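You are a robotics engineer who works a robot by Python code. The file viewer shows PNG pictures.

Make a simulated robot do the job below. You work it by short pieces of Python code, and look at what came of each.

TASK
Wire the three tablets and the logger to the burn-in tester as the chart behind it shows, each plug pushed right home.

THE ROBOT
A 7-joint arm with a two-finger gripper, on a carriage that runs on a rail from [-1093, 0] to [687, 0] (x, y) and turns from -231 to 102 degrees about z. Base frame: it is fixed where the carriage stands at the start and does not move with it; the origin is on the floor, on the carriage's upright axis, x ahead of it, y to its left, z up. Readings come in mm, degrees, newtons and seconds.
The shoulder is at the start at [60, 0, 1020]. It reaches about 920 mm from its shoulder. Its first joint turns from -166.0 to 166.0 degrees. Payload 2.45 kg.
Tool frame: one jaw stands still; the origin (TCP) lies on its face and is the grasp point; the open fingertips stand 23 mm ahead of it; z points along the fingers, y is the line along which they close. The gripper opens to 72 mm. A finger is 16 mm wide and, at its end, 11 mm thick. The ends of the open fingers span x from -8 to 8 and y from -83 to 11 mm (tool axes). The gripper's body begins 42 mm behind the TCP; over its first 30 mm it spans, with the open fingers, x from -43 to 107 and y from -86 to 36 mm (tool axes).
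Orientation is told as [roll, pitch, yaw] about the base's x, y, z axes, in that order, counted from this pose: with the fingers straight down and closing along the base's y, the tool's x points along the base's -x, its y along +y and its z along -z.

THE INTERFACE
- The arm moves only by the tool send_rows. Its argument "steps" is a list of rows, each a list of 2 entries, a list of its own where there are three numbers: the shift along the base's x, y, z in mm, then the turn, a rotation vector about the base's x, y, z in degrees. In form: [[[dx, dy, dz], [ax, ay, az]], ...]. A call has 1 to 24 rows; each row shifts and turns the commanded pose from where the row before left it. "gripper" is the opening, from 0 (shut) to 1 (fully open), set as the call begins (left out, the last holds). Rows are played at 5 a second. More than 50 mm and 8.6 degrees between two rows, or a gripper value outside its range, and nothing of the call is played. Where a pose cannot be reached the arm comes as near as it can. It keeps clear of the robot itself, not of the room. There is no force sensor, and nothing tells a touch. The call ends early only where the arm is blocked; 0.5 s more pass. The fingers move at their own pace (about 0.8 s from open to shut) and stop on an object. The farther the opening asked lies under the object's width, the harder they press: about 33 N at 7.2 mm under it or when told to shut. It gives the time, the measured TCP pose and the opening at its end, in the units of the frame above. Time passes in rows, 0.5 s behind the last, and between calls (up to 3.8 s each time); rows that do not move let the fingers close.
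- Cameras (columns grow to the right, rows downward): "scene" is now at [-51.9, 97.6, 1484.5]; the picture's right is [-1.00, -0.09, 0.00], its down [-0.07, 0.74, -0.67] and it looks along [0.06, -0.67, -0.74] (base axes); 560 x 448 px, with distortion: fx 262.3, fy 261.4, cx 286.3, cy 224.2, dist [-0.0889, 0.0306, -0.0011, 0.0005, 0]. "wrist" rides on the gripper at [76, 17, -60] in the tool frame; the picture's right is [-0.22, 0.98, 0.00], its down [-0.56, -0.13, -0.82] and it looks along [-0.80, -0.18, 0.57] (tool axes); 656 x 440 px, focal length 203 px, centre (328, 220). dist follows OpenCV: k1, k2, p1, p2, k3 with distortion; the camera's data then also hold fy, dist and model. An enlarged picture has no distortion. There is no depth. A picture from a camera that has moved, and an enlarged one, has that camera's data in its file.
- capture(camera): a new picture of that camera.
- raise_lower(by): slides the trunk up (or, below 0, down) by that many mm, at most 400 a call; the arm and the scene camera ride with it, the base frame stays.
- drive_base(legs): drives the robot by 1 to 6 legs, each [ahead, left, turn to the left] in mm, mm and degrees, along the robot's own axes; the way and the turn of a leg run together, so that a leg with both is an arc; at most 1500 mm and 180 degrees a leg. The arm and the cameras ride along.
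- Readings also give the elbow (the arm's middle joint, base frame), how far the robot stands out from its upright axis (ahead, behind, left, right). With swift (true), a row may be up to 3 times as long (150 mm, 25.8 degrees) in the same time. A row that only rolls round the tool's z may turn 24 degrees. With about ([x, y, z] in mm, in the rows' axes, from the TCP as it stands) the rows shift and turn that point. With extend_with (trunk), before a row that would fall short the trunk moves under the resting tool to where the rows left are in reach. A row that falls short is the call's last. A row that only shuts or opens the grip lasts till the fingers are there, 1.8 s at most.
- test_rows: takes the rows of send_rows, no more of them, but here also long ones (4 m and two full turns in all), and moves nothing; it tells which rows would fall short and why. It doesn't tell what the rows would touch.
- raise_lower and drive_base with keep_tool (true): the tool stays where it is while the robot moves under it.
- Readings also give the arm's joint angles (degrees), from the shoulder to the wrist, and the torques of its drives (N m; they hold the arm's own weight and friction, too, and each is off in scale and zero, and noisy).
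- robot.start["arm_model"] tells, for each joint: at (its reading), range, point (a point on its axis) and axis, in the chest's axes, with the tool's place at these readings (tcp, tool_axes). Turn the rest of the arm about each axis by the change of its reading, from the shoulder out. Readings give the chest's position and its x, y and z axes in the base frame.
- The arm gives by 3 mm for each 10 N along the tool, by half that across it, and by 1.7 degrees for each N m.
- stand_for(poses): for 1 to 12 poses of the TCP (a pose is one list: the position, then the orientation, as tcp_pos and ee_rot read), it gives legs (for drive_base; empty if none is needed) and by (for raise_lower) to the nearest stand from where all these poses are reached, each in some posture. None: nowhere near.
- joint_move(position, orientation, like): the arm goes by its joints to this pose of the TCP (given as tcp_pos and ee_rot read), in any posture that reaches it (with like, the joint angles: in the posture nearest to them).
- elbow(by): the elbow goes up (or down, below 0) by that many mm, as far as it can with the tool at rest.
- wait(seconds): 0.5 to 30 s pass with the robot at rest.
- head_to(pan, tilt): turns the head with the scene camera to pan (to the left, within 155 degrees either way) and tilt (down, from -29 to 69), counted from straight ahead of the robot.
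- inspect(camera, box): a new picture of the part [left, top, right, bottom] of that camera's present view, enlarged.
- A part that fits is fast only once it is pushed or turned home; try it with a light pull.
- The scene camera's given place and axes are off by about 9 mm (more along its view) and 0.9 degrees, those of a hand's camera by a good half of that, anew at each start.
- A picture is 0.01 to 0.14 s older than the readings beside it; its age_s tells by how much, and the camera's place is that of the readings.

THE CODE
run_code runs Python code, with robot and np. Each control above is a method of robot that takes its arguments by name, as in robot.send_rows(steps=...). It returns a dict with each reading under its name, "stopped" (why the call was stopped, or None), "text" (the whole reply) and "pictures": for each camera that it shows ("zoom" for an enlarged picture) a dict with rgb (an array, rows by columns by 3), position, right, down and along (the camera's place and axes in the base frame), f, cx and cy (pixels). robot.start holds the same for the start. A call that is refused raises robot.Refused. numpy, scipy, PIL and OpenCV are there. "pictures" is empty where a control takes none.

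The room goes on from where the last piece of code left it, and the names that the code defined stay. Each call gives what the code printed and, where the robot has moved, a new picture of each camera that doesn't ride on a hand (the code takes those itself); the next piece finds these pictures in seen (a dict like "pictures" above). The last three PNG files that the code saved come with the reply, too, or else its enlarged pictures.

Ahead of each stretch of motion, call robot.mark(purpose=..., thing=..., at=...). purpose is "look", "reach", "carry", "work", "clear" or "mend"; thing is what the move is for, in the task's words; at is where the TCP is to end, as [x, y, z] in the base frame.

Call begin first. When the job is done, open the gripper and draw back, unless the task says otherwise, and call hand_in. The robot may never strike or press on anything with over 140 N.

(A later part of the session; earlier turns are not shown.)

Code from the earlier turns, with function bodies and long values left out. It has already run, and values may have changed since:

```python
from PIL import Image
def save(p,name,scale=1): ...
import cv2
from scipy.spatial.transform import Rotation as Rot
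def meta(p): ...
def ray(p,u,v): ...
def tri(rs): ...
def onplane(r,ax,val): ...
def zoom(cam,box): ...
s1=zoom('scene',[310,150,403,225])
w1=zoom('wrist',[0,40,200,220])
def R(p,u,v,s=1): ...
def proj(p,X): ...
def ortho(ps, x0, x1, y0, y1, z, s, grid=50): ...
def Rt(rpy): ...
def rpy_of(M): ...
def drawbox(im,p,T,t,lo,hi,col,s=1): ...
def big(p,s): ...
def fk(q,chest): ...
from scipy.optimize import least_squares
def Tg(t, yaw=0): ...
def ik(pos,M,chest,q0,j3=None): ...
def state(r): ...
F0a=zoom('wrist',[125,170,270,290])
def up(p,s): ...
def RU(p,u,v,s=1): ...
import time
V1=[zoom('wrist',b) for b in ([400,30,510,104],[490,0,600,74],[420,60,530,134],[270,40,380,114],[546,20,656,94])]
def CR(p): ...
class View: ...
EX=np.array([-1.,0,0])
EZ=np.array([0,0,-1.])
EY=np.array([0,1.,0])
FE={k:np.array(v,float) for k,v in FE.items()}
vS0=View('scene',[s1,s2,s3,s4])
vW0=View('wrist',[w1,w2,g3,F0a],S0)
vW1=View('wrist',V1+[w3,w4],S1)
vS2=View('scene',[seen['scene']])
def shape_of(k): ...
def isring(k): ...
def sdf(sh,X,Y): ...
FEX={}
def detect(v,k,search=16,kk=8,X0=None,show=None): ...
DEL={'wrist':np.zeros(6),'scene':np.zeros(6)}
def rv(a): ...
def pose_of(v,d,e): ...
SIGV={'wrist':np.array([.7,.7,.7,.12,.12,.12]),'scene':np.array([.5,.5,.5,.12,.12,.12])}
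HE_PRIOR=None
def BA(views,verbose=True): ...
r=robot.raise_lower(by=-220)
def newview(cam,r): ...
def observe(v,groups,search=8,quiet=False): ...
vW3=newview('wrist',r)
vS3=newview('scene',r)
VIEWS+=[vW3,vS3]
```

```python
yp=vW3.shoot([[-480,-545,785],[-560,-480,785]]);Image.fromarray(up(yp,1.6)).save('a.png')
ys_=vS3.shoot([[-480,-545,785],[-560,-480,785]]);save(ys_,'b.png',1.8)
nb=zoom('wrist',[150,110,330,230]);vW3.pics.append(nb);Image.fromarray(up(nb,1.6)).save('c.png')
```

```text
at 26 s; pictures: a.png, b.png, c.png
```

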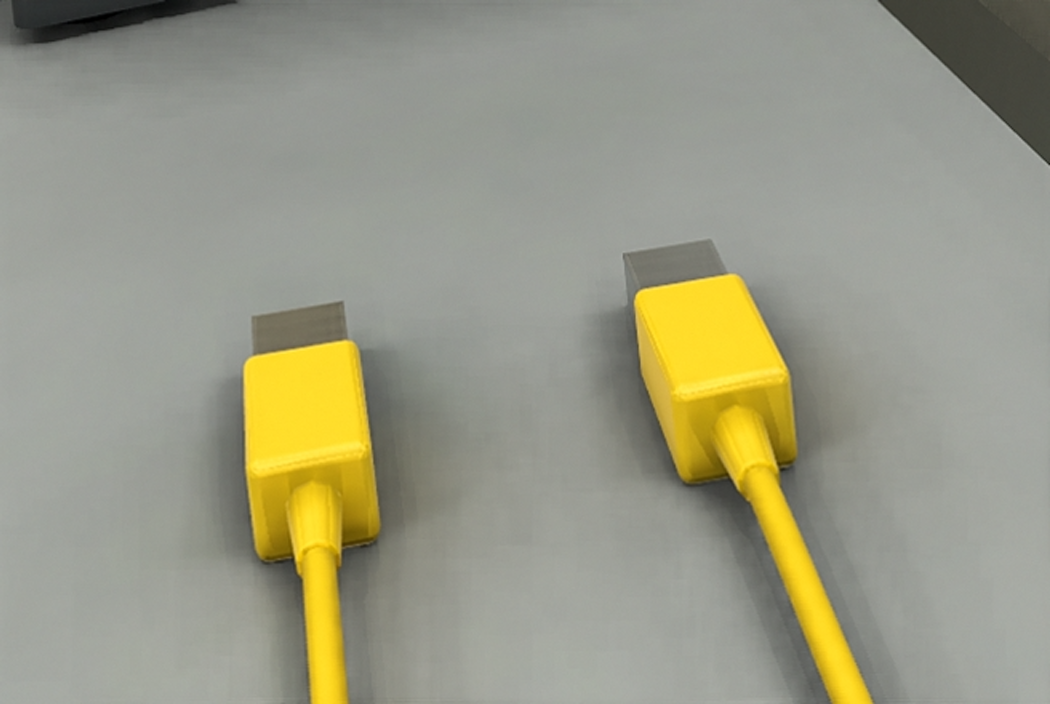

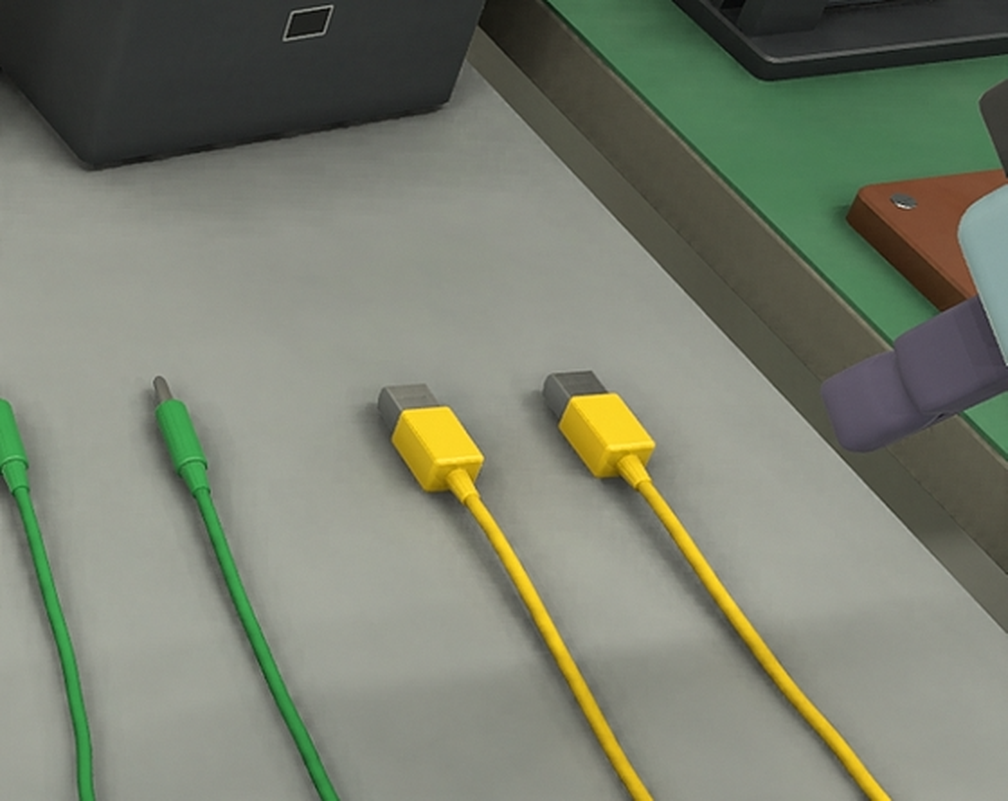

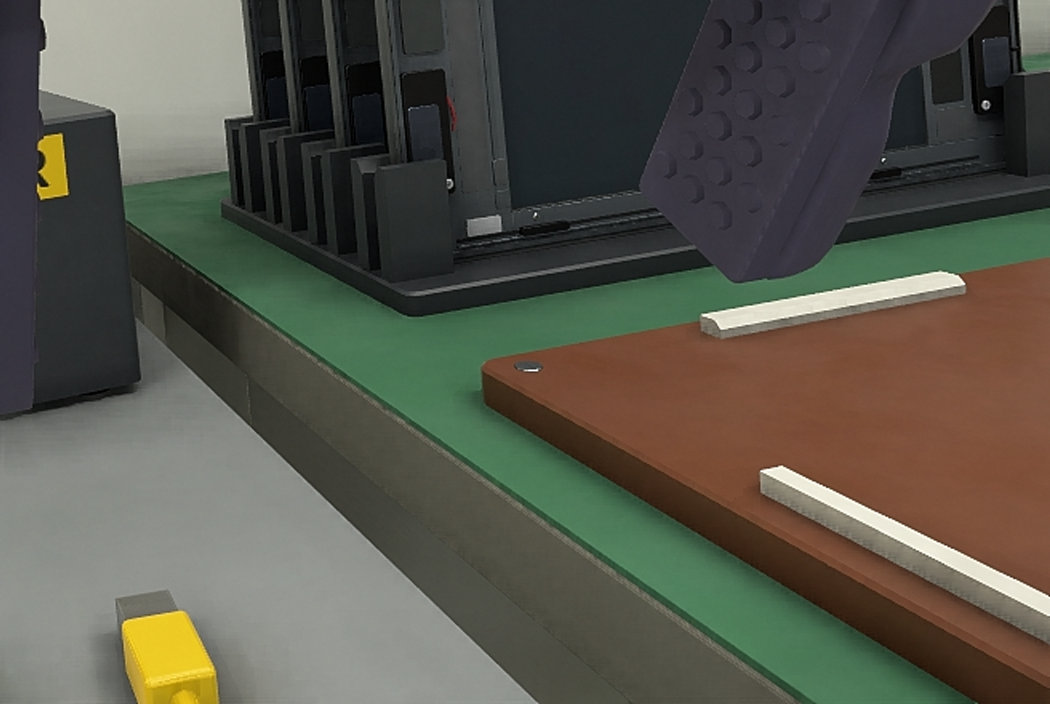

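```python
A=vW3.cp(yp);B=vS3.cp(ys_);C=vW3.cp(nb)
print('screw',*tri([RU(C,528,367,1.6),R(B,903,202,1.8)]))
print('board corner low',*tri([RU(C,484,402,1.6),R(B,847,217,1.8)]))
print('logger R low',*tri([RU(C,139,386,1.6),R(B,448,104,1.8)]))
print('logger L low',*tri([RU(A,18,30,1.6),R(B,90,168,1.8)]))
for n,(a,b) in {'m1 L':((251,316),(384,387)),'m1 R':((344,301),(427,383)),'m2 L':((623,254),(555,374)),'m2 R':((711,239),(593,371))}.items(): print(n,*tri([RU(A,*a,1.6),R(B,*b,1.8)]))
# green bench edge: two planes
def plane(p,f,a,b,s):
    o,d1=f(p,*a,s);_,d2=f(p,*b,s);n=np.cross(d1,d2);n/=np.linalg.norm(n);return n,n@o
def line2(p1,p2,y):
    M=np.array([p1[0],p2[0],[0,1,0]]);return np.linalg.solve(M,[p1[1],p2[1],y])
print('bench edge',[line2(plane(C,RU,(130,222),(805,702),1.6),plane(B,R,(546,0),(1007,467),1.8),y) for y in (-650,-450)])
print('table edge',[line2(plane(C,RU,(140,325),(538,702),1.6),plane(B,R,(470,62),(1007,632),1.8),y) for y in (-650,-450)])
def chroma(img,col):
    f=img.astype(np.float32);r_,g_,b_=f[...,0],f[...,1],f[...,2];s=r_+g_+b_+30
    if col=='y': return (np.minimum(r_,g_*1.15)-b_)/s*3/1.1
    if col=='r': return (r_-np.maximum(g_,b_))/s*3/1.4
    if col=='g': return (g_-np.maximum(r_,b_*0.9))/s*3/0.9
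    if col=='b': return (b_-r_)/s*3/1.1
Image.fromarray(np.clip(chroma(yp['rgb'],'y')*200,0,255).astype(np.uint8)).save('a.png')
```

```text
screw [-661.61 -551.9   806.98] [0.03722881717759625, 0.03722881717758369]
board corner low [-653.62 -559.81  796.48] [0.2781467262547221, 0.27814672625457476]
logger R low [-586.47 -655.01  779.19] [0.2787958728494372, 0.2787958728494331]
logger L low [-459.08 -640.81  781.63] [0.35303126871596, 0.3530312687158064]
m1 L [-492.46 -523.93  786.86] [0.04741412306927705, 0.047414123069367695]
m1 R [-504.34 -522.66  787.3 ] [0.17594164830830736, 0.17594164830834763]
m2 L [-540.29 -519.07  788.05] [0.22796253871971633, 0.22796253871974848]
m2 R [-552.08 -519.16  787.43] [0.09143015131394724, 0.09143015131384956]
bench edge [array([-645.27, -650.  ,  783.08]), array([-683.44, -450.  ,  748.38])]
table edge [array([-603.3 , -650.  ,  781.84]), array([-607.8 , -450.  ,  778.54])]
at 26 s; pictures: a.png
```

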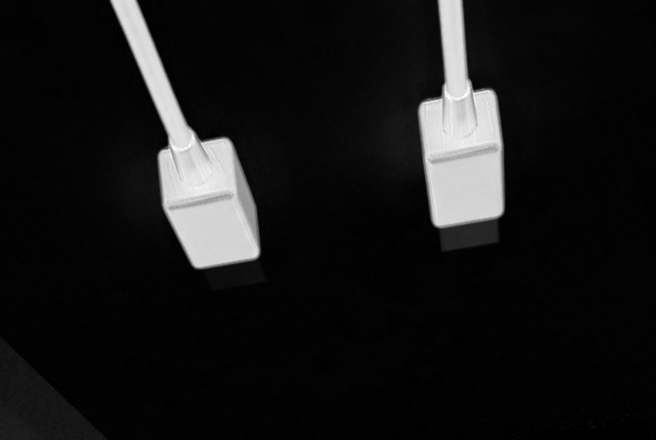

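```python
from scipy.spatial import ConvexHull
DIM={'y':dict(box=True,w=15.,h=13.,L=24.,e=1.3,mw=12.,mh=8.,mL=11.,s0=3.4,s1=2.5,sL=10.),
     'b':dict(box=True,w=13.,h=7.,L=22.,e=1.3,mw=8.4,mh=2.6,mL=7.,s0=3.0,s1=2.3,sL=10.),
     'r':dict(box=False,w=10.,h=10.,L=25.,e=1.0,mw=5.5,mh=5.5,mL=9.,s0=3.4,s1=2.5,sL=10.),
     'g':dict(box=False,w=8.,h=8.,L=26.,e=1.0,mw=3.5,mh=3.5,mL=14.,s0=3.0,s1=2.3,sL=10.)}
_th=np.linspace(0,2*np.pi,32,endpoint=False)
_oc=np.array([[1,0,0],[0,1,0],[0,0,1],[.707,.707,0],[.707,0,.707],[0,.707,.707],[.577,.577,.577]])
def ring(rr,y): return np.stack([rr*np.cos(_th),np.full(32,y),rr*np.sin(_th)],1)
def parts(D):
    # plug frame: origin at the body's front face, +y to the rear, z up
    w,h,L,e=D['w'],D['h'],D['L'],D['e']
    if D['box']:
        body=np.vstack([np.array([sx*(w/2-e),L/2+sy*(L/2-e),sz*(h/2-e)])+e*_oc*np.array([sx,sy,sz]) for sx in(-1,1) for sy in(-1,1) for sz in(-1,1)])
        met=np.array([[sx*D['mw']/2,y,sz*D['mh']/2] for sx in(-1,1) for y in(0,-D['mL']) for sz in(-1,1)])
    else:
        body=np.vstack([ring(w/2-e,0),ring(w/2-.3*e,.3*e),ring(w/2,e),ring(w/2,L-e),ring(w/2-.3*e,L-.3*e),ring(w/2-e,L)])
        met=np.vstack([ring(D['mw']/2,0),ring(D['mw']/2,-D['mL']+.8),ring(D['mw']/2-.8,-D['mL'])])
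    sr=np.vstack([ring(D['s0'],L),ring(D['s1'],L+D['sL'])])
    cab=np.vstack([ring(2.2,L+D['sL']),ring(3.2,L+D['sL']+25)])
    return [body,sr,met,cab]
def plugR(P): return Rot.from_euler('ZXY',[P[3],P[4],P[5]],degrees=True).as_matrix()  # yaw, pitch (+: rear up), roll
def world(P,pts,frame=None):
    X=pts@plugR(P).T+P[:3]
    return X if frame is None else X@frame[0].T+frame[1]
def inside(poly,pts,m=0): return np.array([cv2.pointPolygonTest(poly.astype(np.float32),(float(a),float(b)),True)>-m for a,b in pts],bool)
def fitplug(pics,col,P,free,dims=(),prior=None,frame=None,occl=None,search=(14,8,4,3,3),D=None,use=(0,1),verbose=True):
    D=dict(DIM[col]) if D is None else dict(D);P=np.array(P,float);P0=P.copy();free=list(free)
    chs=[cv2.GaussianBlur(chroma(p['rgb'],col),(0,0),0.6) for p in pics]
    def unpack(x):
        Q=P.copy();Q[free]=x[:len(free)];E=dict(D)
        for n,k in enumerate(dims): E[k]=x[len(free)+n]
        if not E['box']: E['h']=E['w']
        return Q,E
    x=np.r_[P[free],[D[k] for k in dims]]
    for sr_ in search:
        Q,E=unpack(x);ps=parts(E);cons=[]
        for n,(p,ch) in enumerate(zip(pics,chs)):
            uvs=[proj(p,world(Q,a,frame)) for a in ps];hs=[ConvexHull(u).vertices for u in uvs]
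            front=(plugR(Q).T@((p['position'] if frame is None else frame[0].T@(p['position']-frame[1]))-Q[:3]))[1]<0
            for a in use:
                I=[];J=[];Fq=[];N=[];hv=hs[a]
                for i,j in zip(hv,np.roll(hv,-1)):
                    d=uvs[a][j]-uvs[a][i];l=np.linalg.norm(d);m=int(l/2.5+np.random.RandomState(i).rand())
                    for q in (np.arange(m)+.5)/max(m,1): I.append(i);J.append(j);Fq.append(q);N.append([d[1]/l,-d[0]/l])
                if not I: continue
                I,J,Fq,N=map(np.array,(I,J,Fq,N));U=uvs[a][I]*(1-Fq[:,None])+uvs[a][J]*Fq[:,None]
                ok=np.ones(len(U),bool)
                for b in (0,1,3)+((2,) if front else ()):
                    if b!=a: ok&=~inside(uvs[b][hs[b]],U,2.5)
                if occl is not None and occl[n] is not None:
                    for poly in occl[n]: ok&=~inside(poly,U,3)
                h_,w_=ch.shape;ok&=(U[:,0]>4)&(U[:,0]<w_-5)&(U[:,1]>4)&(U[:,1]<h_-5)
                I,J,Fq,N,U=I[ok],J[ok],Fq[ok],N[ok],U[ok]
                if not len(U): continue
                ts=np.arange(-sr_-3,sr_+3.01,.25);Sx=(U[:,None,:]+ts[None,:,None]*N[:,None,:]).astype(np.float32)
                pr=cv2.remap(ch,Sx[...,0],Sx[...,1],cv2.INTER_LINEAR,borderMode=cv2.BORDER_REPLICATE)
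                gr=pr[:,:-12]-pr[:,12:];tg=ts[6:-6];bi=np.argmax(gr-0.1*np.abs(tg)[None,:]/sr_,1);good=gr[np.arange(len(bi)),bi]>0.3
                tt=np.zeros(len(bi))
                for m in np.where(good)[0]:
                    lo=max(bi[m]+6-10,0);hi=min(bi[m]+6+10,len(ts)-1);seg=pr[m,lo:hi+1];a0,a1=seg[:2].mean(),seg[-2:].mean()
                    if a0-a1<0.25: good[m]=False;continue
                    tt[m]=ts[lo]+.25*(np.clip((seg-a1)/(a0-a1),0,1).sum()-.5)
                cons.append((p,a,I[good],J[good],Fq[good],N[good],(U+tt[:,None]*N)[good]))
        def f(x):
            Q,E=unpack(x);ps=parts(E);out=[]
            for p,a,I,J,Fq,N,Tg_ in cons:
                u=proj(p,world(Q,ps[a],frame));out.append((((u[I]*(1-Fq[:,None])+u[J]*Fq[:,None])-Tg_)*N).sum(1)*(1 if a==0 else .6))
            if prior is not None: out.append((Q-P0)/np.array(prior))
            out.append((x-xl)*1e-3)
            return np.concatenate(out)
        xl=x.copy();r=least_squares(f,x,loss='cauchy' if sr_<9 else 'soft_l1',f_scale=max(.6,sr_/5));x=r.x
    Q,E=unpack(x);nn=sum(len(c[2]) for c in cons);rs=r.fun[:nn]
    if verbose: print('fit',Q,{k:round(float(E[k]),2) for k in dims},'n',nn,'med %.2f'%np.median(np.abs(rs)),'>1.5px %d'%(np.abs(rs)>1.5).sum())
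    return Q,E
def overlay(p,col,Q,E=None,frame=None,s=2,flip=True,crop=None,im=None,pts=()):
    im=big(p,s) if im is None else im;allu=[]
    for a in parts(E or DIM[col])[:3]:
        u=(proj(p,world(np.array(Q,float),a,frame))+.5)*s-.5;hv=ConvexHull(u).vertices;allu.append(u)
        cv2.polylines(im,[np.round(u[hv]*16).astype(np.int32)],True,(255,0,255) if col!='r' else (0,255,255),1,cv2.LINE_AA,4)
    for X in pts:
        u=(proj(p,X)[0]+.5)*s-.5;cv2.drawMarker(im,tuple(np.round(u).astype(int)),(255,255,0),cv2.MARKER_CROSS,9,1)
    if crop:
        u=np.vstack(allu);lo=np.maximum(u.min(0)-crop,0).astype(int);hi=(u.max(0)+crop).astype(int);im=im[lo[1]:hi[1],lo[0]:hi[0]]
    return np.ascontiguousarray(np.rot90(im,2)) if flip else im
def hcat(ims):
    H=max(i.shape[0] for i in ims);return np.hstack([np.pad(i,((0,H-i.shape[0]),(0,4),(0,0))) for i in ims])
Y1,E1=fitplug([A,B],'y',[-498,-512,783,-5,0,0],[0,1,2,3,4,5],('w','h','L','s0','s1'))
Y2,E2=fitplug([A,B],'y',[-546,-508,783,0,0,0],[0,1,2,3,4,5],('w','h','L','s0','s1'))
Image.fromarray(hcat([overlay(A,'y',Y1,E1,crop=30),overlay(A,'y',Y2,E2,crop=30),overlay(B,'y',Y1,E1,s=4,flip=False,crop=30),overlay(B,'y',Y2,E2,s=4,flip=False,crop=30)])).save('a.png')
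```

```text
fit [-497.64 -512.45  782.99   -4.09    1.      0.74] {'w': 13.94, 'h': 11.98, 'L': 22.06, 's0': 3.5, 's1': 2.28} n 197 med 0.08 >1.5px 0
fit [-545.45 -509.08  783.12   -3.75    0.74    0.02] {'w': 13.98, 'h': 12.03, 'L': 21.83, 's0': 3.52, 's1': 2.35} n 192 med 0.10 >1.5px 0
at 26 s; pictures: a.png
```

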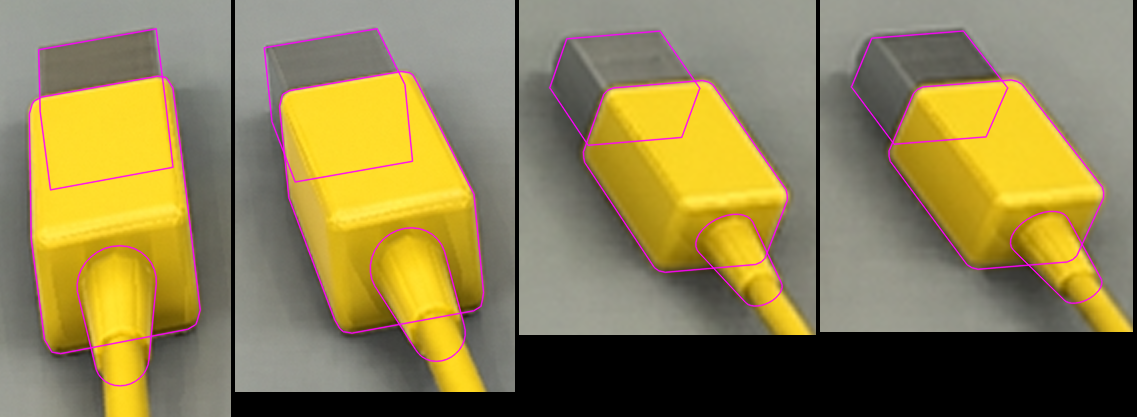

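```python
DIM['y'].update(w=14.,h=12.,L=22.,mw=11.7,mh=8.1,mL=12.,s0=3.5,s1=2.3,sL=9.)
# clip: fit a box with the same silhouette fitter
c1=vW3.shoot([[-310,-640,880],[-370,-640,925]]);c2=vS3.shoot([[-310,-640,880],[-370,-640,925]])
pics=[vW3.cp(c1),vS3.cp(c2),vW1.cp(V1[2]),vW0.cp(w1),vS0.cp(s1)]
Dc=dict(box=True,w=40.,h=30.,L=9.,e=.5,mw=1,mh=1,mL=.1,s0=.2,s1=.2,sL=.1)
Qc,Ec=fitplug(pics,'b',[-342,-645,903,0,0,0],[0,1,2],('w','h','L'),D=Dc,use=(0,),search=(20,14,8,4,3))
Image.fromarray(hcat([overlay(p,'b',Qc,Ec,crop=20,s=2,flip=i in(0,2,3)) for i,p in enumerate(pics[:3])])).save('a.png')
gp=vW3.shoot([[-380,-560,781],[-445,-500,781]]);gs=vS3.shoot([[-380,-560,781],[-445,-500,781]])
Ag_,Bg_=vW3.cp(gp),vS3.cp(gs)
Image.fromarray(up(gp,1.6)).save('b.png')
Image.fromarray(ortho([vS3.cp(p) for p in vS3.pics]+[Bg_],-620,-60,-680,-230,781,2)).save('c.png')
```

```text
fit [-343.68 -646.21  902.89    0.      0.      0.  ] {'w': 39.69, 'h': 32.33, 'L': 6.96} n 677 med 0.16 >1.5px 4
at 26 s; pictures: a.png, b.png, c.png
```

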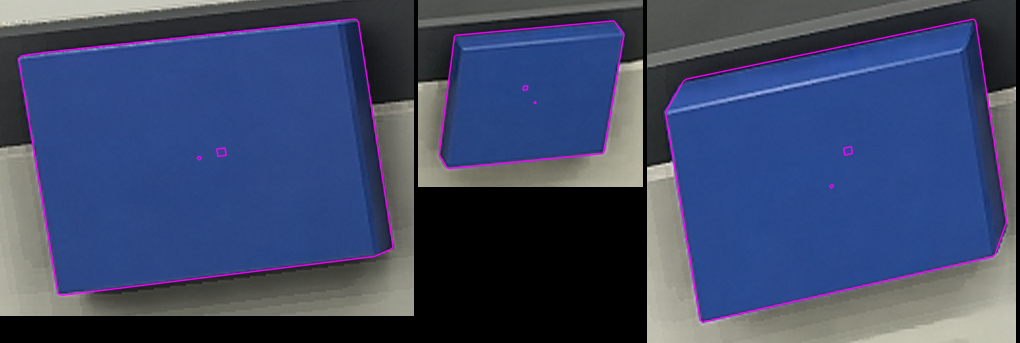

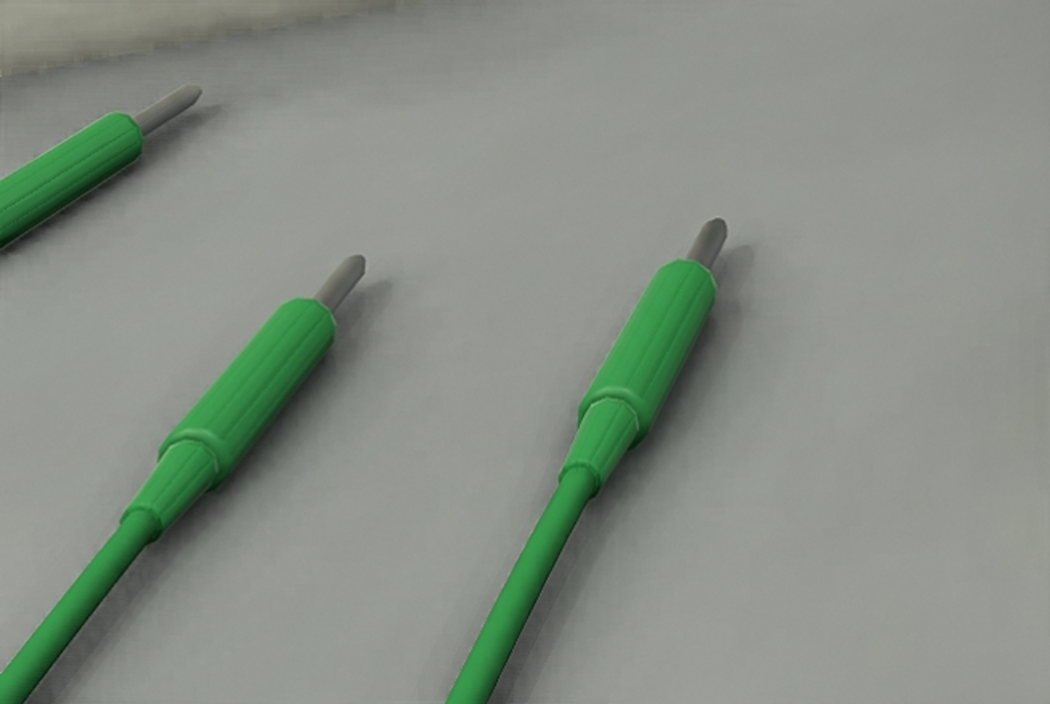

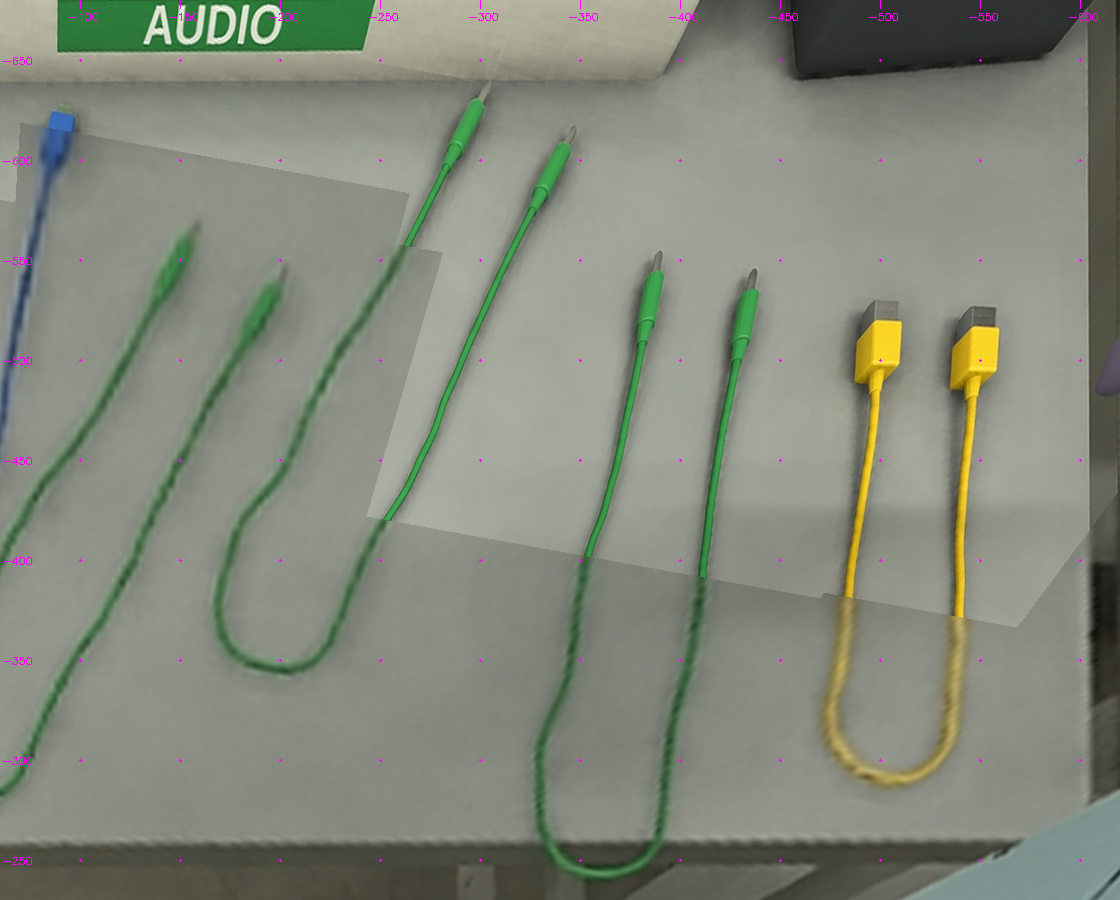

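```python
G3a,Eg=fitplug([Ag_,Bg_],'g',[-388,-544,781,-9,0,0],[0,1,2,3,4],('w','L','s0','s1'))
G3b,Eg=fitplug([Ag_,Bg_],'g',[-435,-535,781,-10,0,0],[0,1,2,3,4],('w','L','s0','s1'))
im1=hcat([overlay(Ag_,'g',G3a,Eg,crop=30),overlay(Ag_,'g',G3b,Eg,crop=30),overlay(Bg_,'g',G3b,Eg,s=4,flip=False,crop=30)]);Image.fromarray(im1).save('b.png')
for x in np.arange(-350,420,130): vS3.shoot([[x-75,-645,780],[x+75,-645,930]])
lg=vS3.shoot([[-455,-645,780],[-595,-655,870]])
def faceimg(v,x0,x1,z0,z1,y,k):
    W=int((x1-x0)*k);H=int((z1-z0)*k);XX,ZZ=np.meshgrid(x1-np.arange(W)/k,z1-np.arange(H)/k)
    P=np.stack([XX.ravel(),np.full(XX.size,y),ZZ.ravel()],1);out=np.zeros((H,W,3),np.uint8)
    for p in sorted(v.pics,key=lambda p:p['f']):
        uv=v.px(p,P).reshape(H,W,2).astype(np.float32);h,w=p['rgb'].shape[:2]
        m=(uv[...,0]>1)&(uv[...,0]<w-2)&(uv[...,1]>1)&(uv[...,1]<h-2)
        out[m]=cv2.remap(np.asarray(p['rgb']).astype(np.uint8),uv[...,0],uv[...,1],cv2.INTER_CUBIC)[m]
    return out
Image.fromarray(np.vstack([faceimg(vS3,-80,520,770,950,-644.5,2.5),faceimg(vS3,-620,-20,770,950,-644.5,2.5)])).save('a.png')
```

```text
fit [-387.01 -540.62  781.21  -10.13    0.64    0.  ] {'w': 7.89, 'L': 245.18, 's0': -9.92, 's1': -12.34} n 245 med 0.33 >1.5px 71
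fit [-434.28 -531.32  781.36  -10.89    0.12    0.  ] {'w': 8.16, 'L': 20.43, 's0': 4.23, 's1': 2.69} n 145 med 0.09 >1.5px 1
at 26 s; pictures: b.png, a.png
```

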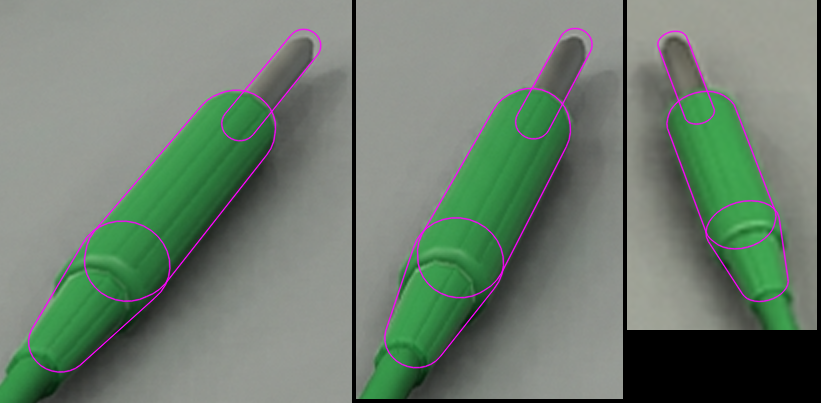

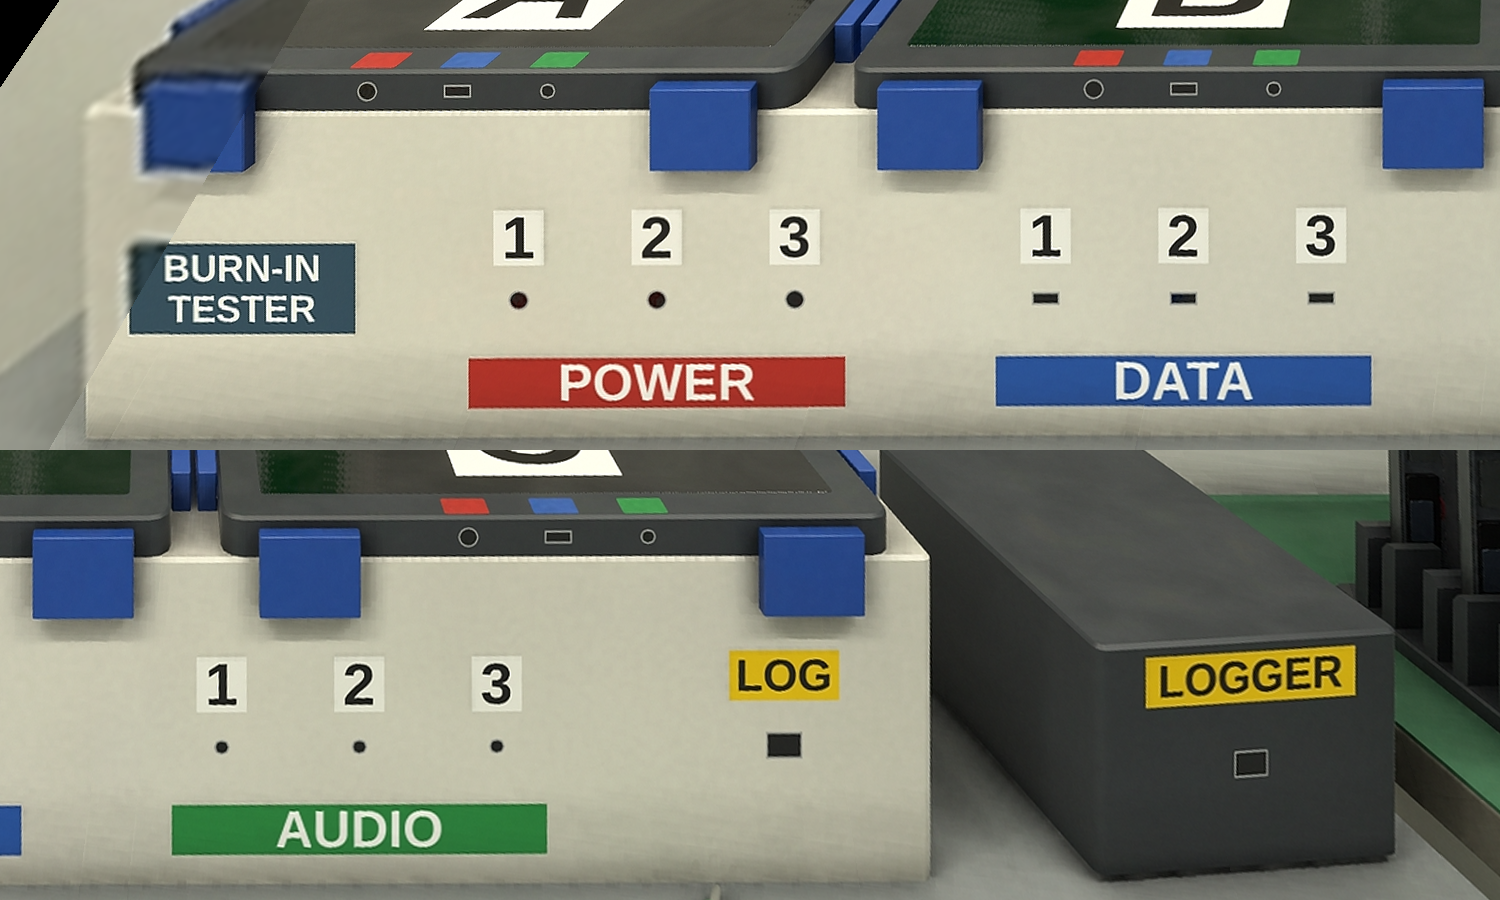

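```python
PT={}
def addpatch(k,X,ex,ey,hw,hh,v,kk=5):
    X=np.array(X,float);pa=v.patch(X,ex,ey,hw,hh,kk)
    PT[k]=dict(ex=np.array(ex,float),ey=np.array(ey,float),hw=hw,hh=hh,kk=kk,t=pa,res=None);FE[k]=X
def nrm(im): return im.astype(np.float32)
det_sock=detect
def detect(v,k,search=16,**kw):
    if k not in PT: return det_sock(v,k,search,**kw)
    q=PT[k];X0=FE[k];kk=q['kk']
    pic=v.best(np.array([X0+a*q['hw']*q['ex']+b*q['hh']*q['ey'] for a in(-1,1) for b in (-1,1)]))
    if pic is None: return None
    dv=X0-v.p;ci=abs(np.cross(q['ex'],q['ey'])@dv)/np.linalg.norm(dv)
    if ci<0.2: return None
    g=cv2.GaussianBlur(nrm(v.patch(X0,q['ex'],q['ey'],q['hw']+search,q['hh']+search,kk,pic)),(0,0),1.2);tp=cv2.GaussianBlur(nrm(q['t']),(0,0),1.2)
    m=cv2.matchTemplate(g,tp,cv2.TM_CCOEFF_NORMED);_,sc,_,(i,j)=cv2.minMaxLoc(m)
    if i in(0,m.shape[1]-1) or j in (0,m.shape[0]-1): return None
    di=(m[j,i+1]-m[j,i-1])/2/(2*m[j,i]-m[j,i+1]-m[j,i-1]+1e-9);dj=(m[j+1,i]-m[j-1,i])/2/(2*m[j,i]-m[j+1,i]-m[j-1,i]+1e-9)
    X1=X0+(i+di+tp.shape[1]//2-g.shape[1]//2)/kk*q['ex']+(j+dj+tp.shape[0]//2-g.shape[0]//2)/kk*q['ey']
    return dict(xy=v.n(X1)[0],sig=0.3/pic['f']+0.05/np.linalg.norm(dv),sc=sc,sym=1. if sc>0.93 else 0.,X=X1)
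for k in ['P1','P2','P3','D1','D2','D3','U1','U2','U3']: addpatch('n'+k,FE[k]+[0,0,25],EX,EZ,8,10,vS3)
for k in 'PDU':
    c=FE[k+'2']+[0,0,-33]
    addpatch('l'+k,c+[75,0,0],EX,EZ,7,13,vS3);addpatch('r'+k,c+[-75,0,0],EX,EZ,7,13,vS3)
    addpatch('t'+k,c+[16,0,0],EX,EZ,14,9,vS3);addpatch('u'+k,c+[-16,0,0],EX,EZ,14,9,vS3)
addpatch('nLOG',FE['LOG']+[13,0,28],EX,EZ,11,12,vS3);addpatch('mLOG',FE['LOG']+[-13,0,28],EX,EZ,11,12,vS3)
addpatch('tBT',[400,-644,835],EX,EZ,20,16,vS3)
lyaw=np.radians(6.3);LEX=np.array([-np.cos(lyaw),-np.sin(lyaw),0]);FEX['LGR']=LEX
addpatch('aLGR',FE['LGR']+[0,0,35]-33*LEX,LEX,EZ,15,11.5,vS3);addpatch('bLGR',FE['LGR']+[0,0,35]+33*LEX,LEX,EZ,15,11.5,vS3)
for tb in 'ABC':
    for c in 'rbg': addpatch('g'+tb+c,FE[tb+c]+[0,-7.5,7.3],EX,EY,11,7.2,vS2)
    addpatch('L'+tb,FE[tb+'b']+[0,-50,7.3],EX,EY,24,24,vS2,3)
Image.fromarray(np.vstack([np.pad(h,((0,4),(0,1600-h.shape[1]),(0,0))) for h in [hcat([PT[k]['t'] for k in ks]) for ks in (list(PT)[:14],list(PT)[14:25],list(PT)[25:])]])).save('a.png')
def redetect(v,search=5):
    n=0
    for k in FE:
        d=detect(v,k,search)
        if d and d['sc']>0.55 and d['sym']>0.88: v.obs[k]=d;n+=1
        else: v.obs.pop(k,None)
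    return n
print([redetect(v) for v in VIEWS]);BA(VIEWS)
for k in FE: print(k,FE[k],sum(k in v.obs for v in VIEWS),end=' | ')
```

```text
Traceback (most recent call last):
  File "code26", line 32, in <module>
    Image.fromarray(np.vstack([np.pad(h,((0,4),(0,1600-h.shape[1]),(0,0))) for h in [hcat([PT[k]['t'] for k in ks]) for ks in (list(PT)[:14],list(PT)[14:25],list(PT)[25:])]])).save('a.png')
                               ~~~~~~^^^^^^^^^^^^^^^^^^^^^^^^^^^^^^^^^^^^^
ValueError: index can't contain negative values
at 26 s; pictures: none, as the robot has not moved
```

```python
def vcat(ims):
    W=max(i.shape[1] for i in ims);return np.vstack([np.pad(i,((0,4),(0,W-i.shape[1]),(0,0))) for i in ims])
Image.fromarray(vcat([hcat([PT[k]['t'] for k in ks]) for ks in (list(PT)[:14],list(PT)[14:26],list(PT)[26:])])).save('a.png')
def redetect(v,search=5):
    n=0
    for k in FE:
        d=detect(v,k,search)
        if d and d['sc']>0.55 and d['sym']>0.88: v.obs[k]=d;n+=1
        else: v.obs.pop(k,None)
    return n
t0=time.time()
print([redetect(v) for v in VIEWS]);BA(VIEWS)
for k in FE: print(k,FE[k],sum(k in v.obs for v in VIEWS),end=' | ')
print(time.time()-t0)
```

```text
[56, 31, 21, 18, 57, 17, 17, 58]
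0 scene [-0.29  0.    0.04  0.01 -0.01 -0.01] rms 0.30 max 0.8
1 wrist [ 0.18  0.09 -0.07 -0.06  0.01 -0.09] rms 0.21 max 0.4
2 scene [-0.23  0.11  0.28 -0.03  0.02 -0.02] rms 0.16 max 0.4
3 wrist [ 0.37  0.23 -0.11 -0.05 -0.05  0.02] rms 0.26 max 0.8
4 scene [ 0.23 -0.19 -0.17 -0.02 -0.01  0.03] rms 0.17 max 0.5
5 wrist [-0.63 -0.38 -0.12  0.02 -0.01  0.03] rms 0.21 max 0.5
6 wrist [ 0.19  0.36  0.28 -0.    0.08  0.06] rms 0.29 max 1.3
7 scene [ 0.21 -0.09 -0.14  0.02  0.    0.  ] rms 0.16 max 0.4
wrist [ 1.7   2.34 -1.51 -0.53  0.03 -0.38] [1.16 2.8  1.35 0.1  0.18 0.11] 
scene [3.09 2.15 6.99 0.55 0.2  0.27] [1.51 2.13 2.95 0.11 0.13 0.18]
P1 [ 312.95 -644.25  831.29] 5 | P2 [ 257.76 -644.25  831.49] 5 | P3 [ 202.6  -644.31  831.62] 5 | D1 [ 102.39 -644.48  831.81] 4 | D2 [  47.3  -644.64  831.84] 3 | D3 [  -7.76 -645.15  831.46] 3 | U1 [-108.07 -644.71  832.08] 6 | U2 [-163.23 -644.77  832.2 ] 7 | U3 [-218.35 -644.94  832.31] 7 | LOG [-333.5  -645.13  832.52] 8 | Ar [ 374.17 -645.02  914.41] 4 | Ab [ 337.98 -644.91  914.57] 4 | Ag [ 301.9  -644.98  914.62] 5 | Br [  83.45 -645.35  915.05] 4 | Bb [  47.4  -645.53  915.01] 3 | Bg [  11.35 -645.7   914.91] 3 | Cr [-207.18 -645.85  915.45] 7 | Cb [-243.22 -645.92  915.52] 7 | Cg [-279.3  -646.07  915.57] 7 | LGR [-522.9  -648.19  822.9 ] 5 | nP1 [ 312.88 -644.21  856.44] 5 | nP2 [ 257.67 -644.1   856.66] 5 | nP3 [ 202.52 -644.17  856.76] 5 | nD1 [ 102.43 -644.37  856.8 ] 4 | nD2 [  47.37 -644.55  856.75] 3 | nD3 [  -7.72 -645.1   856.55] 3 | nU1 [-108.07 -644.72  857.2 ] 5 | nU2 [-163.28 -644.76  857.3 ] 7 | nU3 [-218.45 -644.85  857.47] 7 | lP [ 332.85 -644.47  798.4 ] 5 | rP [ 182.84 -644.35  798.26] 4 | tP [ 273.68 -644.18  798.59] 4 | uP [ 241.71 -644.3   798.48] 4 | lD [ 122.33 -644.57  798.74] 4 | rD [ -27.58 -645.38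  798.12] 3 | tD [  63.38 -644.64  798.68] 3 | uD [  31.48 -645.37  798.16] 3 | lU [ -88.18 -644.66  799.39] 5 | rU [-238.41 -645.1   798.94] 7 | tU [-147.25 -644.74  799.33] 4 | uU [-179.31 -644.8   799.27] 4 | nLOG [-320.51 -645.03  860.65] 7 | mLOG [-346.53 -645.01  860.62] 6 | tBT [ 400.46 -644.13  836.1 ] 4 | aLGR [-490.69 -645.42  857.34] 7 | bLGR [-555.01 -650.77  858.61] 4 | gAr [ 373.45 -651.59  922.55] 4 | gAb [ 337.35 -651.54  922.68] 4 | gAg [ 301.35 -651.62  922.7 ] 4 | LA [ 337.31 -693.99  922.71] 4 | gBr [  83.2  -651.77  923.24] 4 | gBb [  47.25 -652.03  923.18] 3 | gBg [  11.26 -652.12  923.15] 3 | LB [  47.2  -694.45  923.24] 3 | gCr [-207.07 -652.67  923.54] 6 | gCb [-243.11 -652.63  923.64] 6 | gCg [-279.12 -652.76  923.63] 4 | LC [-243.02 -694.93  923.79] 6 | 6.169031620025635
at 26 s; pictures: a.png
```

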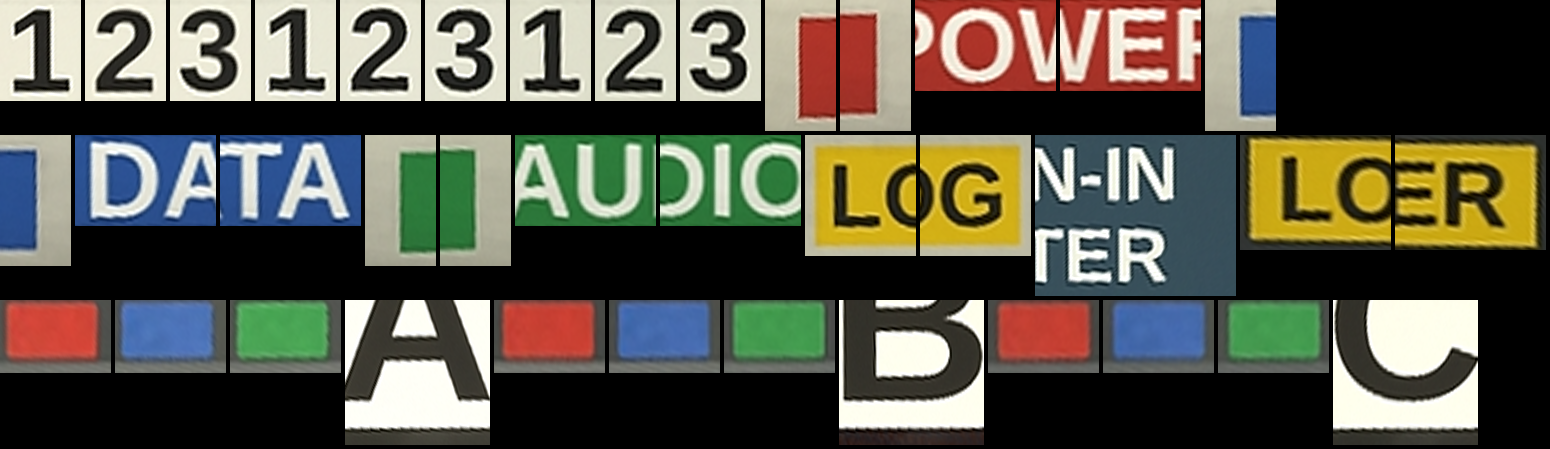

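```python
lyaw=np.radians(4.8);LEX=np.array([-np.cos(lyaw),-np.sin(lyaw),0]);FEX['LGR']=LEX
addpatch('aLGR',FE['LGR']+[0,0,35]-33*LEX,LEX,EZ,15,11.5,vS3);addpatch('bLGR',FE['LGR']+[0,0,35]+33*LEX,LEX,EZ,15,11.5,vS3)
for v in VIEWS:
    for k in('aLGR','bLGR','LGR'):
        d=detect(v,k,5);v.obs.pop(k,None)
        if d and d['sc']>0.55 and d['sym']>0.88: v.obs[k]=d
BA(VIEWS,False);print(FE['aLGR'],FE['bLGR'],FE['LGR'])
A=vW3.cp(yp);B=vS3.cp(ys_)
Y2,_=fitplug([A,B],'y',Y2,[0,1,2,3,4,5]);Y1,_=fitplug([A,B],'y',Y1,[0,1,2,3,4,5])
from scipy.spatial.transform import Slerp
CMD=dict(pos=np.array([-505.,-380,910.3]),T=Tg(30));LAST={}
def rows_to(rows,grip=None,show=True):
    kw={} if grip is None else dict(gripper=float(np.clip(grip/72.,0,1)))
    r=robot.send_rows(steps=[[[float(a) for a in d],[float(a) for a in w]] for d,w in rows],**kw)
    for d,w in rows: CMD['pos']=CMD['pos']+d;CMD['T']=rv(w)@CMD['T']
    S=state(r);LAST['r']=r;LAST['S']=S
    if show: print('t',r['time_s'],'cmd',CMD['pos'],'read-cmd',S['pos']-CMD['pos'],np.degrees(Rot.from_matrix(S['T']@CMD['T'].T).as_rotvec()),'w',S['w'],'\n  q',S['q'],'tau',S['tau'],r['stopped'] or '')
    if r['stopped']: print(r['text']);raise RuntimeError('stopped')
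    return r
def plan(wps,T1=None,v=170,blend=40,rspan=(0,1),nmin=3,tail=0):
    P=[CMD['pos']]+[np.array(w,float) for w in wps];pts=[P[0]]
    for i in range(1,len(P)-1):
        a,b=P[i-1]-P[i],P[i+1]-P[i];la,lb=np.linalg.norm(a),np.linalg.norm(b)
        pa=P[i]+a/la*min(blend,la*(.5 if i>1 else .7));pb=P[i]+b/lb*min(blend,lb*(.5 if i<len(P)-2 else .7))
        pts+=[(1-s)**2*pa+2*s*(1-s)*P[i]+s*s*pb for s in np.linspace(0,1,9)]
    pts=np.array(pts+[P[-1]]);L=np.r_[0,np.cumsum(np.linalg.norm(np.diff(pts,axis=0),axis=1)+1e-9)]
    w=np.zeros(3) if T1 is None else np.degrees(Rot.from_matrix(T1@CMD['T'].T).as_rotvec())
    for n in range(nmin,60):
        k=np.arange(n)+.5;sp_=np.minimum(1,np.minimum(k/2.2,(n-k)/2.6));s=np.r_[0,np.cumsum(sp_)]/sp_.sum()
        X=np.stack([np.interp(s*L[-1],L,pts[:,j]) for j in range(3)],1)
        u=np.clip((s-rspan[0])/(rspan[1]-rspan[0]),0,1)
        if np.diff(s).max()*L[-1]<=min(v/5,49) and np.diff(u).max()*np.linalg.norm(w)<=7: break
    return [(d,w*du) for d,du in zip(np.diff(X,axis=0),np.diff(u))]+[(np.zeros(3),np.zeros(3))]*tail
def go(wps,T1=None,grip=None,show=True,**kw):
    rows=plan(wps,T1,**kw)
    while len(rows)>24: rows_to(rows[:24],grip,False);rows=rows[24:]
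    return rows_to(rows,grip,show)
ZT=Y2[2]-6;print('table',ZT)
def grasp_pose(Q,col,t,dG,side=1.2,clear=0.6,zt=None):
    D=DIM[col];T=Tg(t,Q[3]);b=rv([0,0,Q[3]])@EY;zt=ZT if zt is None else zt
    G=np.r_[Q[:2],0]+dG*b;G[2]=Q[2]
    h=zt+clear+8*np.sin(np.radians(t))+23*np.cos(np.radians(t))
    g=(h-G[2])/np.cos(np.radians(t))
    return G-g*T[:,2]+(D['w']/2+side)*T[:,1],T
gp_,gT=grasp_pose(Y2,'y',30,13)
robot.mark(purpose='reach',thing='yellow lead, plug for the logger',at=list(gp_))
r=go([gp_+[0,14,26]],gT,grip=26)
vW4=newview('wrist',r)
F1a=zoom('wrist',[268,150,378,224]);F1b=zoom('wrist',[250,150,400,280])
Image.fromarray(up(vW4.pics[0],1.5)).save('a.png');Image.fromarray(up(F1b,1.7)).save('b.png')
```

```text
wrist [ 1.78  2.56 -1.62 -0.53  0.03 -0.38] [1.16 2.81 1.35 0.1  0.18 0.11] 
scene [3.1  2.   6.77 0.54 0.19 0.27] [1.51 2.14 2.96 0.11 0.13 0.18]
[-489.85 -645.35  858.2 ] [-555.67 -650.91  858.18] [-522.84 -648.21  823.08]
fit [-545.16 -508.9   784.23   -3.97    1.13    0.12] {} n 192 med 0.11 >1.5px 0
fit [-497.27 -512.27  784.08   -3.84    1.01    0.23] {} n 195 med 0.07 >1.5px 0
table 778.228848611589
t 27.8 cmd [-535.34 -471.83  828.75] read-cmd [0.44 0.23 0.25] [ 0.1  -0.01  0.07] w 26.5 
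  q [ 64.4  19.7  29.  114.4  10.6  28.  -56.8] tau [  0.21 -15.74   2.72  -6.73   0.17  -0.25  -0.02]
at 28 s; pictures: scene, a.png, b.png
```

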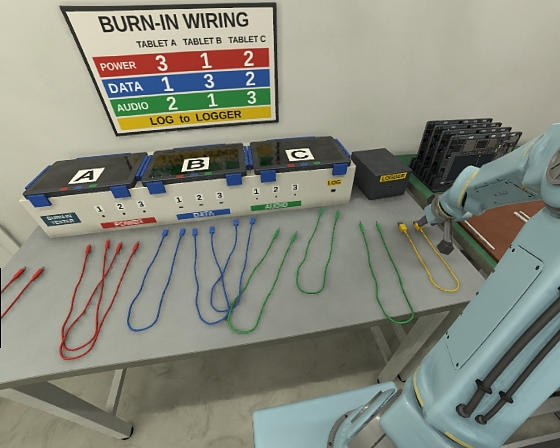

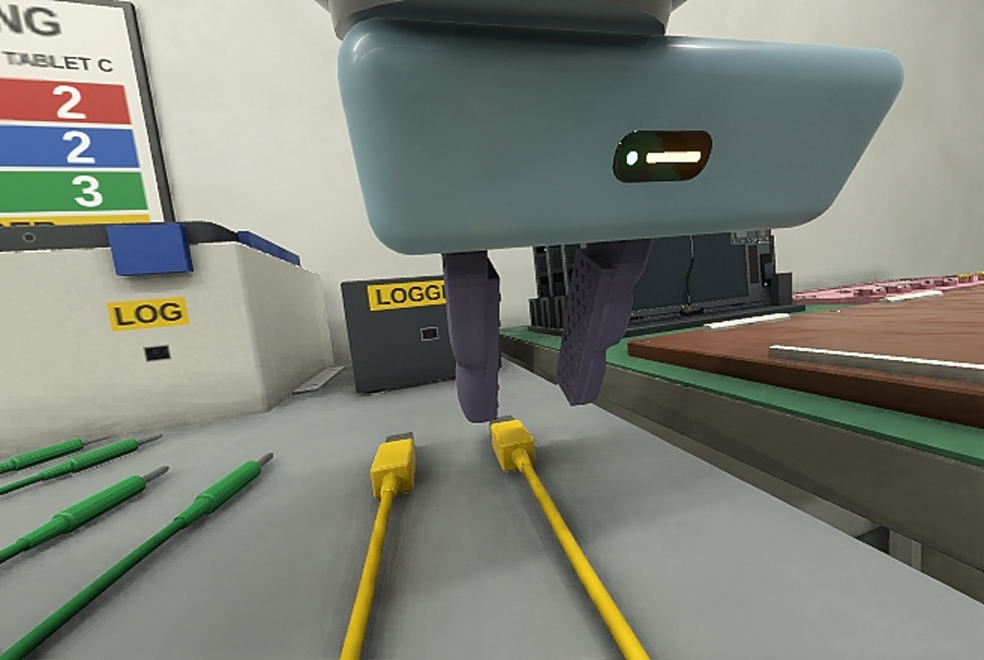

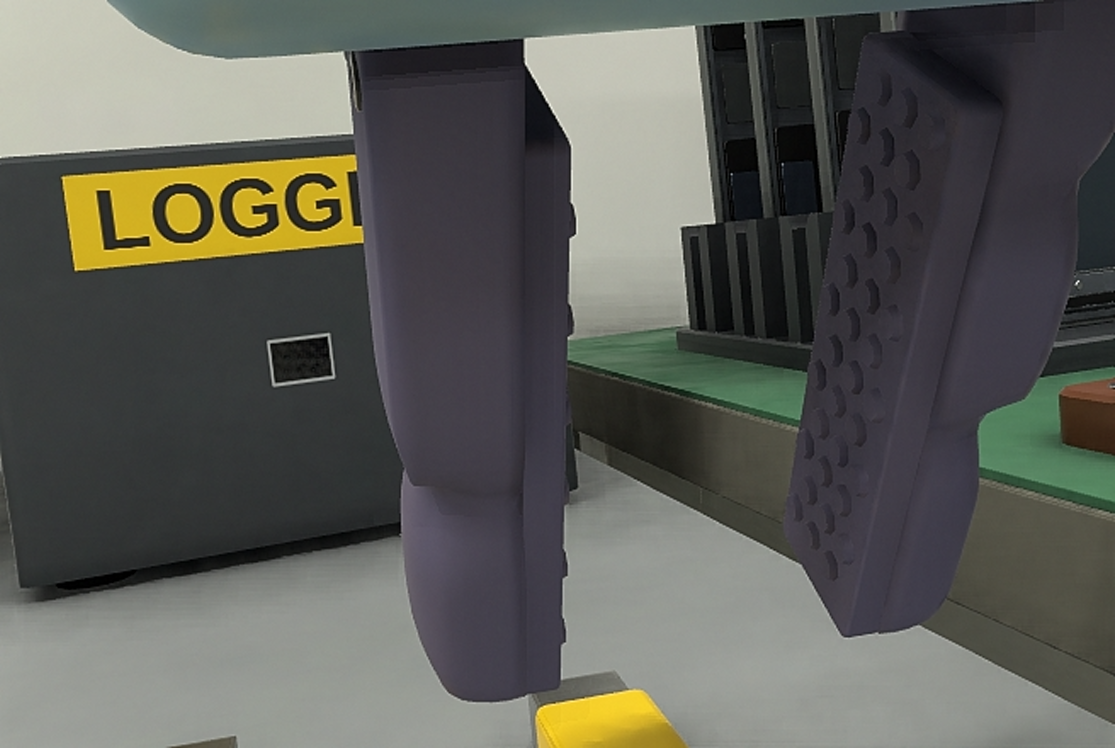

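```python
observe(vW4,[['LGR','aLGR'],['LOG','nLOG','mLOG'],['Cg','Cb','Cr'],['U3','nU3','rU']],6)
VIEWS.append(vW4);BA(VIEWS)
wv=[v for v in VIEWS if v.cam=='wrist']
print(np.array([v.S['T'].T@(v.pg-v.S['pos']) for v in wv]))
RG=Rot.from_matrix([v.S['T'].T@v.Rg for v in wv]).mean().as_matrix();PG=np.mean([v.S['T'].T@(v.pg-v.S['pos']) for v in wv],0)
print(RG*100,PG)
def HE(): return RG@rv(DEL['wrist'][3:]),PG+RG@DEL['wrist'][:3]
def toolpic(pic,he=None):
    Rc,pc=he or HE();q=dict(pic);q['position']=pc;q['right'],q['down'],q['along']=Rc.T;return q
def padimg(pic,y,he=None,k=12):
    q=toolpic(pic,he);xs=np.arange(-14*k,14*k+1)/k;zs=np.arange(-32*k,32*k+1)/k
    P=np.stack(np.broadcast_arrays(xs[None,:],y,zs[:,None]),2).reshape(-1,3)
    uv=proj(q,P).reshape(len(zs),len(xs),2).astype(np.float32)
    im=cv2.remap(np.asarray(pic['rgb']).astype(np.uint8),uv[...,0],uv[...,1],cv2.INTER_CUBIC)
    im=np.clip(im.astype(float)*2.2,0,255).astype(np.uint8)
    cv2.rectangle(im,(6*k,9*k),(22*k,55*k),(255,255,0),1);cv2.line(im,(14*k,0),(14*k,64*k),(255,255,0),1);return im
print(HE()[1])
Image.fromarray(hcat([padimg(F0a,-72.1),padimg(F1b,-26.5)])).save('a.png')
im=big(F1b,1.7);q=toolpic(F1b)
drawbox(im,q,np.eye(3),np.zeros(3),(-8,0,-23),(8,11,23),(255,255,0),1.7);drawbox(im,q,np.eye(3),np.zeros(3),(-8,-37.5,-23),(8,-26.5,23),(255,255,0),1.7)
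Image.fromarray(np.rot90(im,2)).save('b.png')
```

```text
['LGR 0.86 0.98', 'aLGR 0.97 1.00', 'LOG 0.97 1.00', 'nLOG 0.98 1.00', 'mLOG 0.98 1.00', 'Cg 0.83 0.98']
0 scene [-0.29 -0.    0.05  0.01 -0.01 -0.01] rms 0.30 max 0.8
1 wrist [ 0.17  0.07 -0.1  -0.04 -0.01 -0.09] rms 0.21 max 0.4
2 scene [-0.21  0.09  0.26 -0.03  0.02 -0.02] rms 0.16 max 0.4
3 wrist [ 0.34  0.4  -0.12 -0.03 -0.04  0.01] rms 0.26 max 0.8
4 scene [ 0.22 -0.22 -0.2  -0.02 -0.01  0.02] rms 0.17 max 0.5
5 wrist [-0.66 -0.21 -0.14  0.03 -0.01  0.03] rms 0.21 max 0.5
6 wrist [0.12 0.6  0.32 0.01 0.09 0.06] rms 0.30 max 1.3
7 scene [ 0.21 -0.03 -0.11  0.02  0.01  0.  ] rms 0.16 max 0.4
8 wrist [ 0.12 -0.54  0.03 -0.02  0.   -0.  ] rms 0.14 max 0.3
wrist [ 2.04  2.88 -1.7  -0.5   0.03 -0.38] [1.14 2.81 1.34 0.1  0.18 0.11] 
scene [2.97 1.79 6.51 0.52 0.2  0.27] [1.46 2.13 2.92 0.11 0.12 0.17]
[[ 77.    14.6  -59.9 ]
 [ 75.15  14.46 -59.51]
 [ 74.42  17.4  -59.71]
 [ 75.66  15.5  -58.38]
 [ 76.07  16.57 -58.39]]
[[-21.82 -56.   -79.93]
 [ 97.59 -12.58 -17.82]
 [ -0.08 -81.89  57.39]] [ 75.66  15.71 -59.18]
[ 74.96  17.63 -62.51]
at 28 s; pictures: a.png, b.png
```

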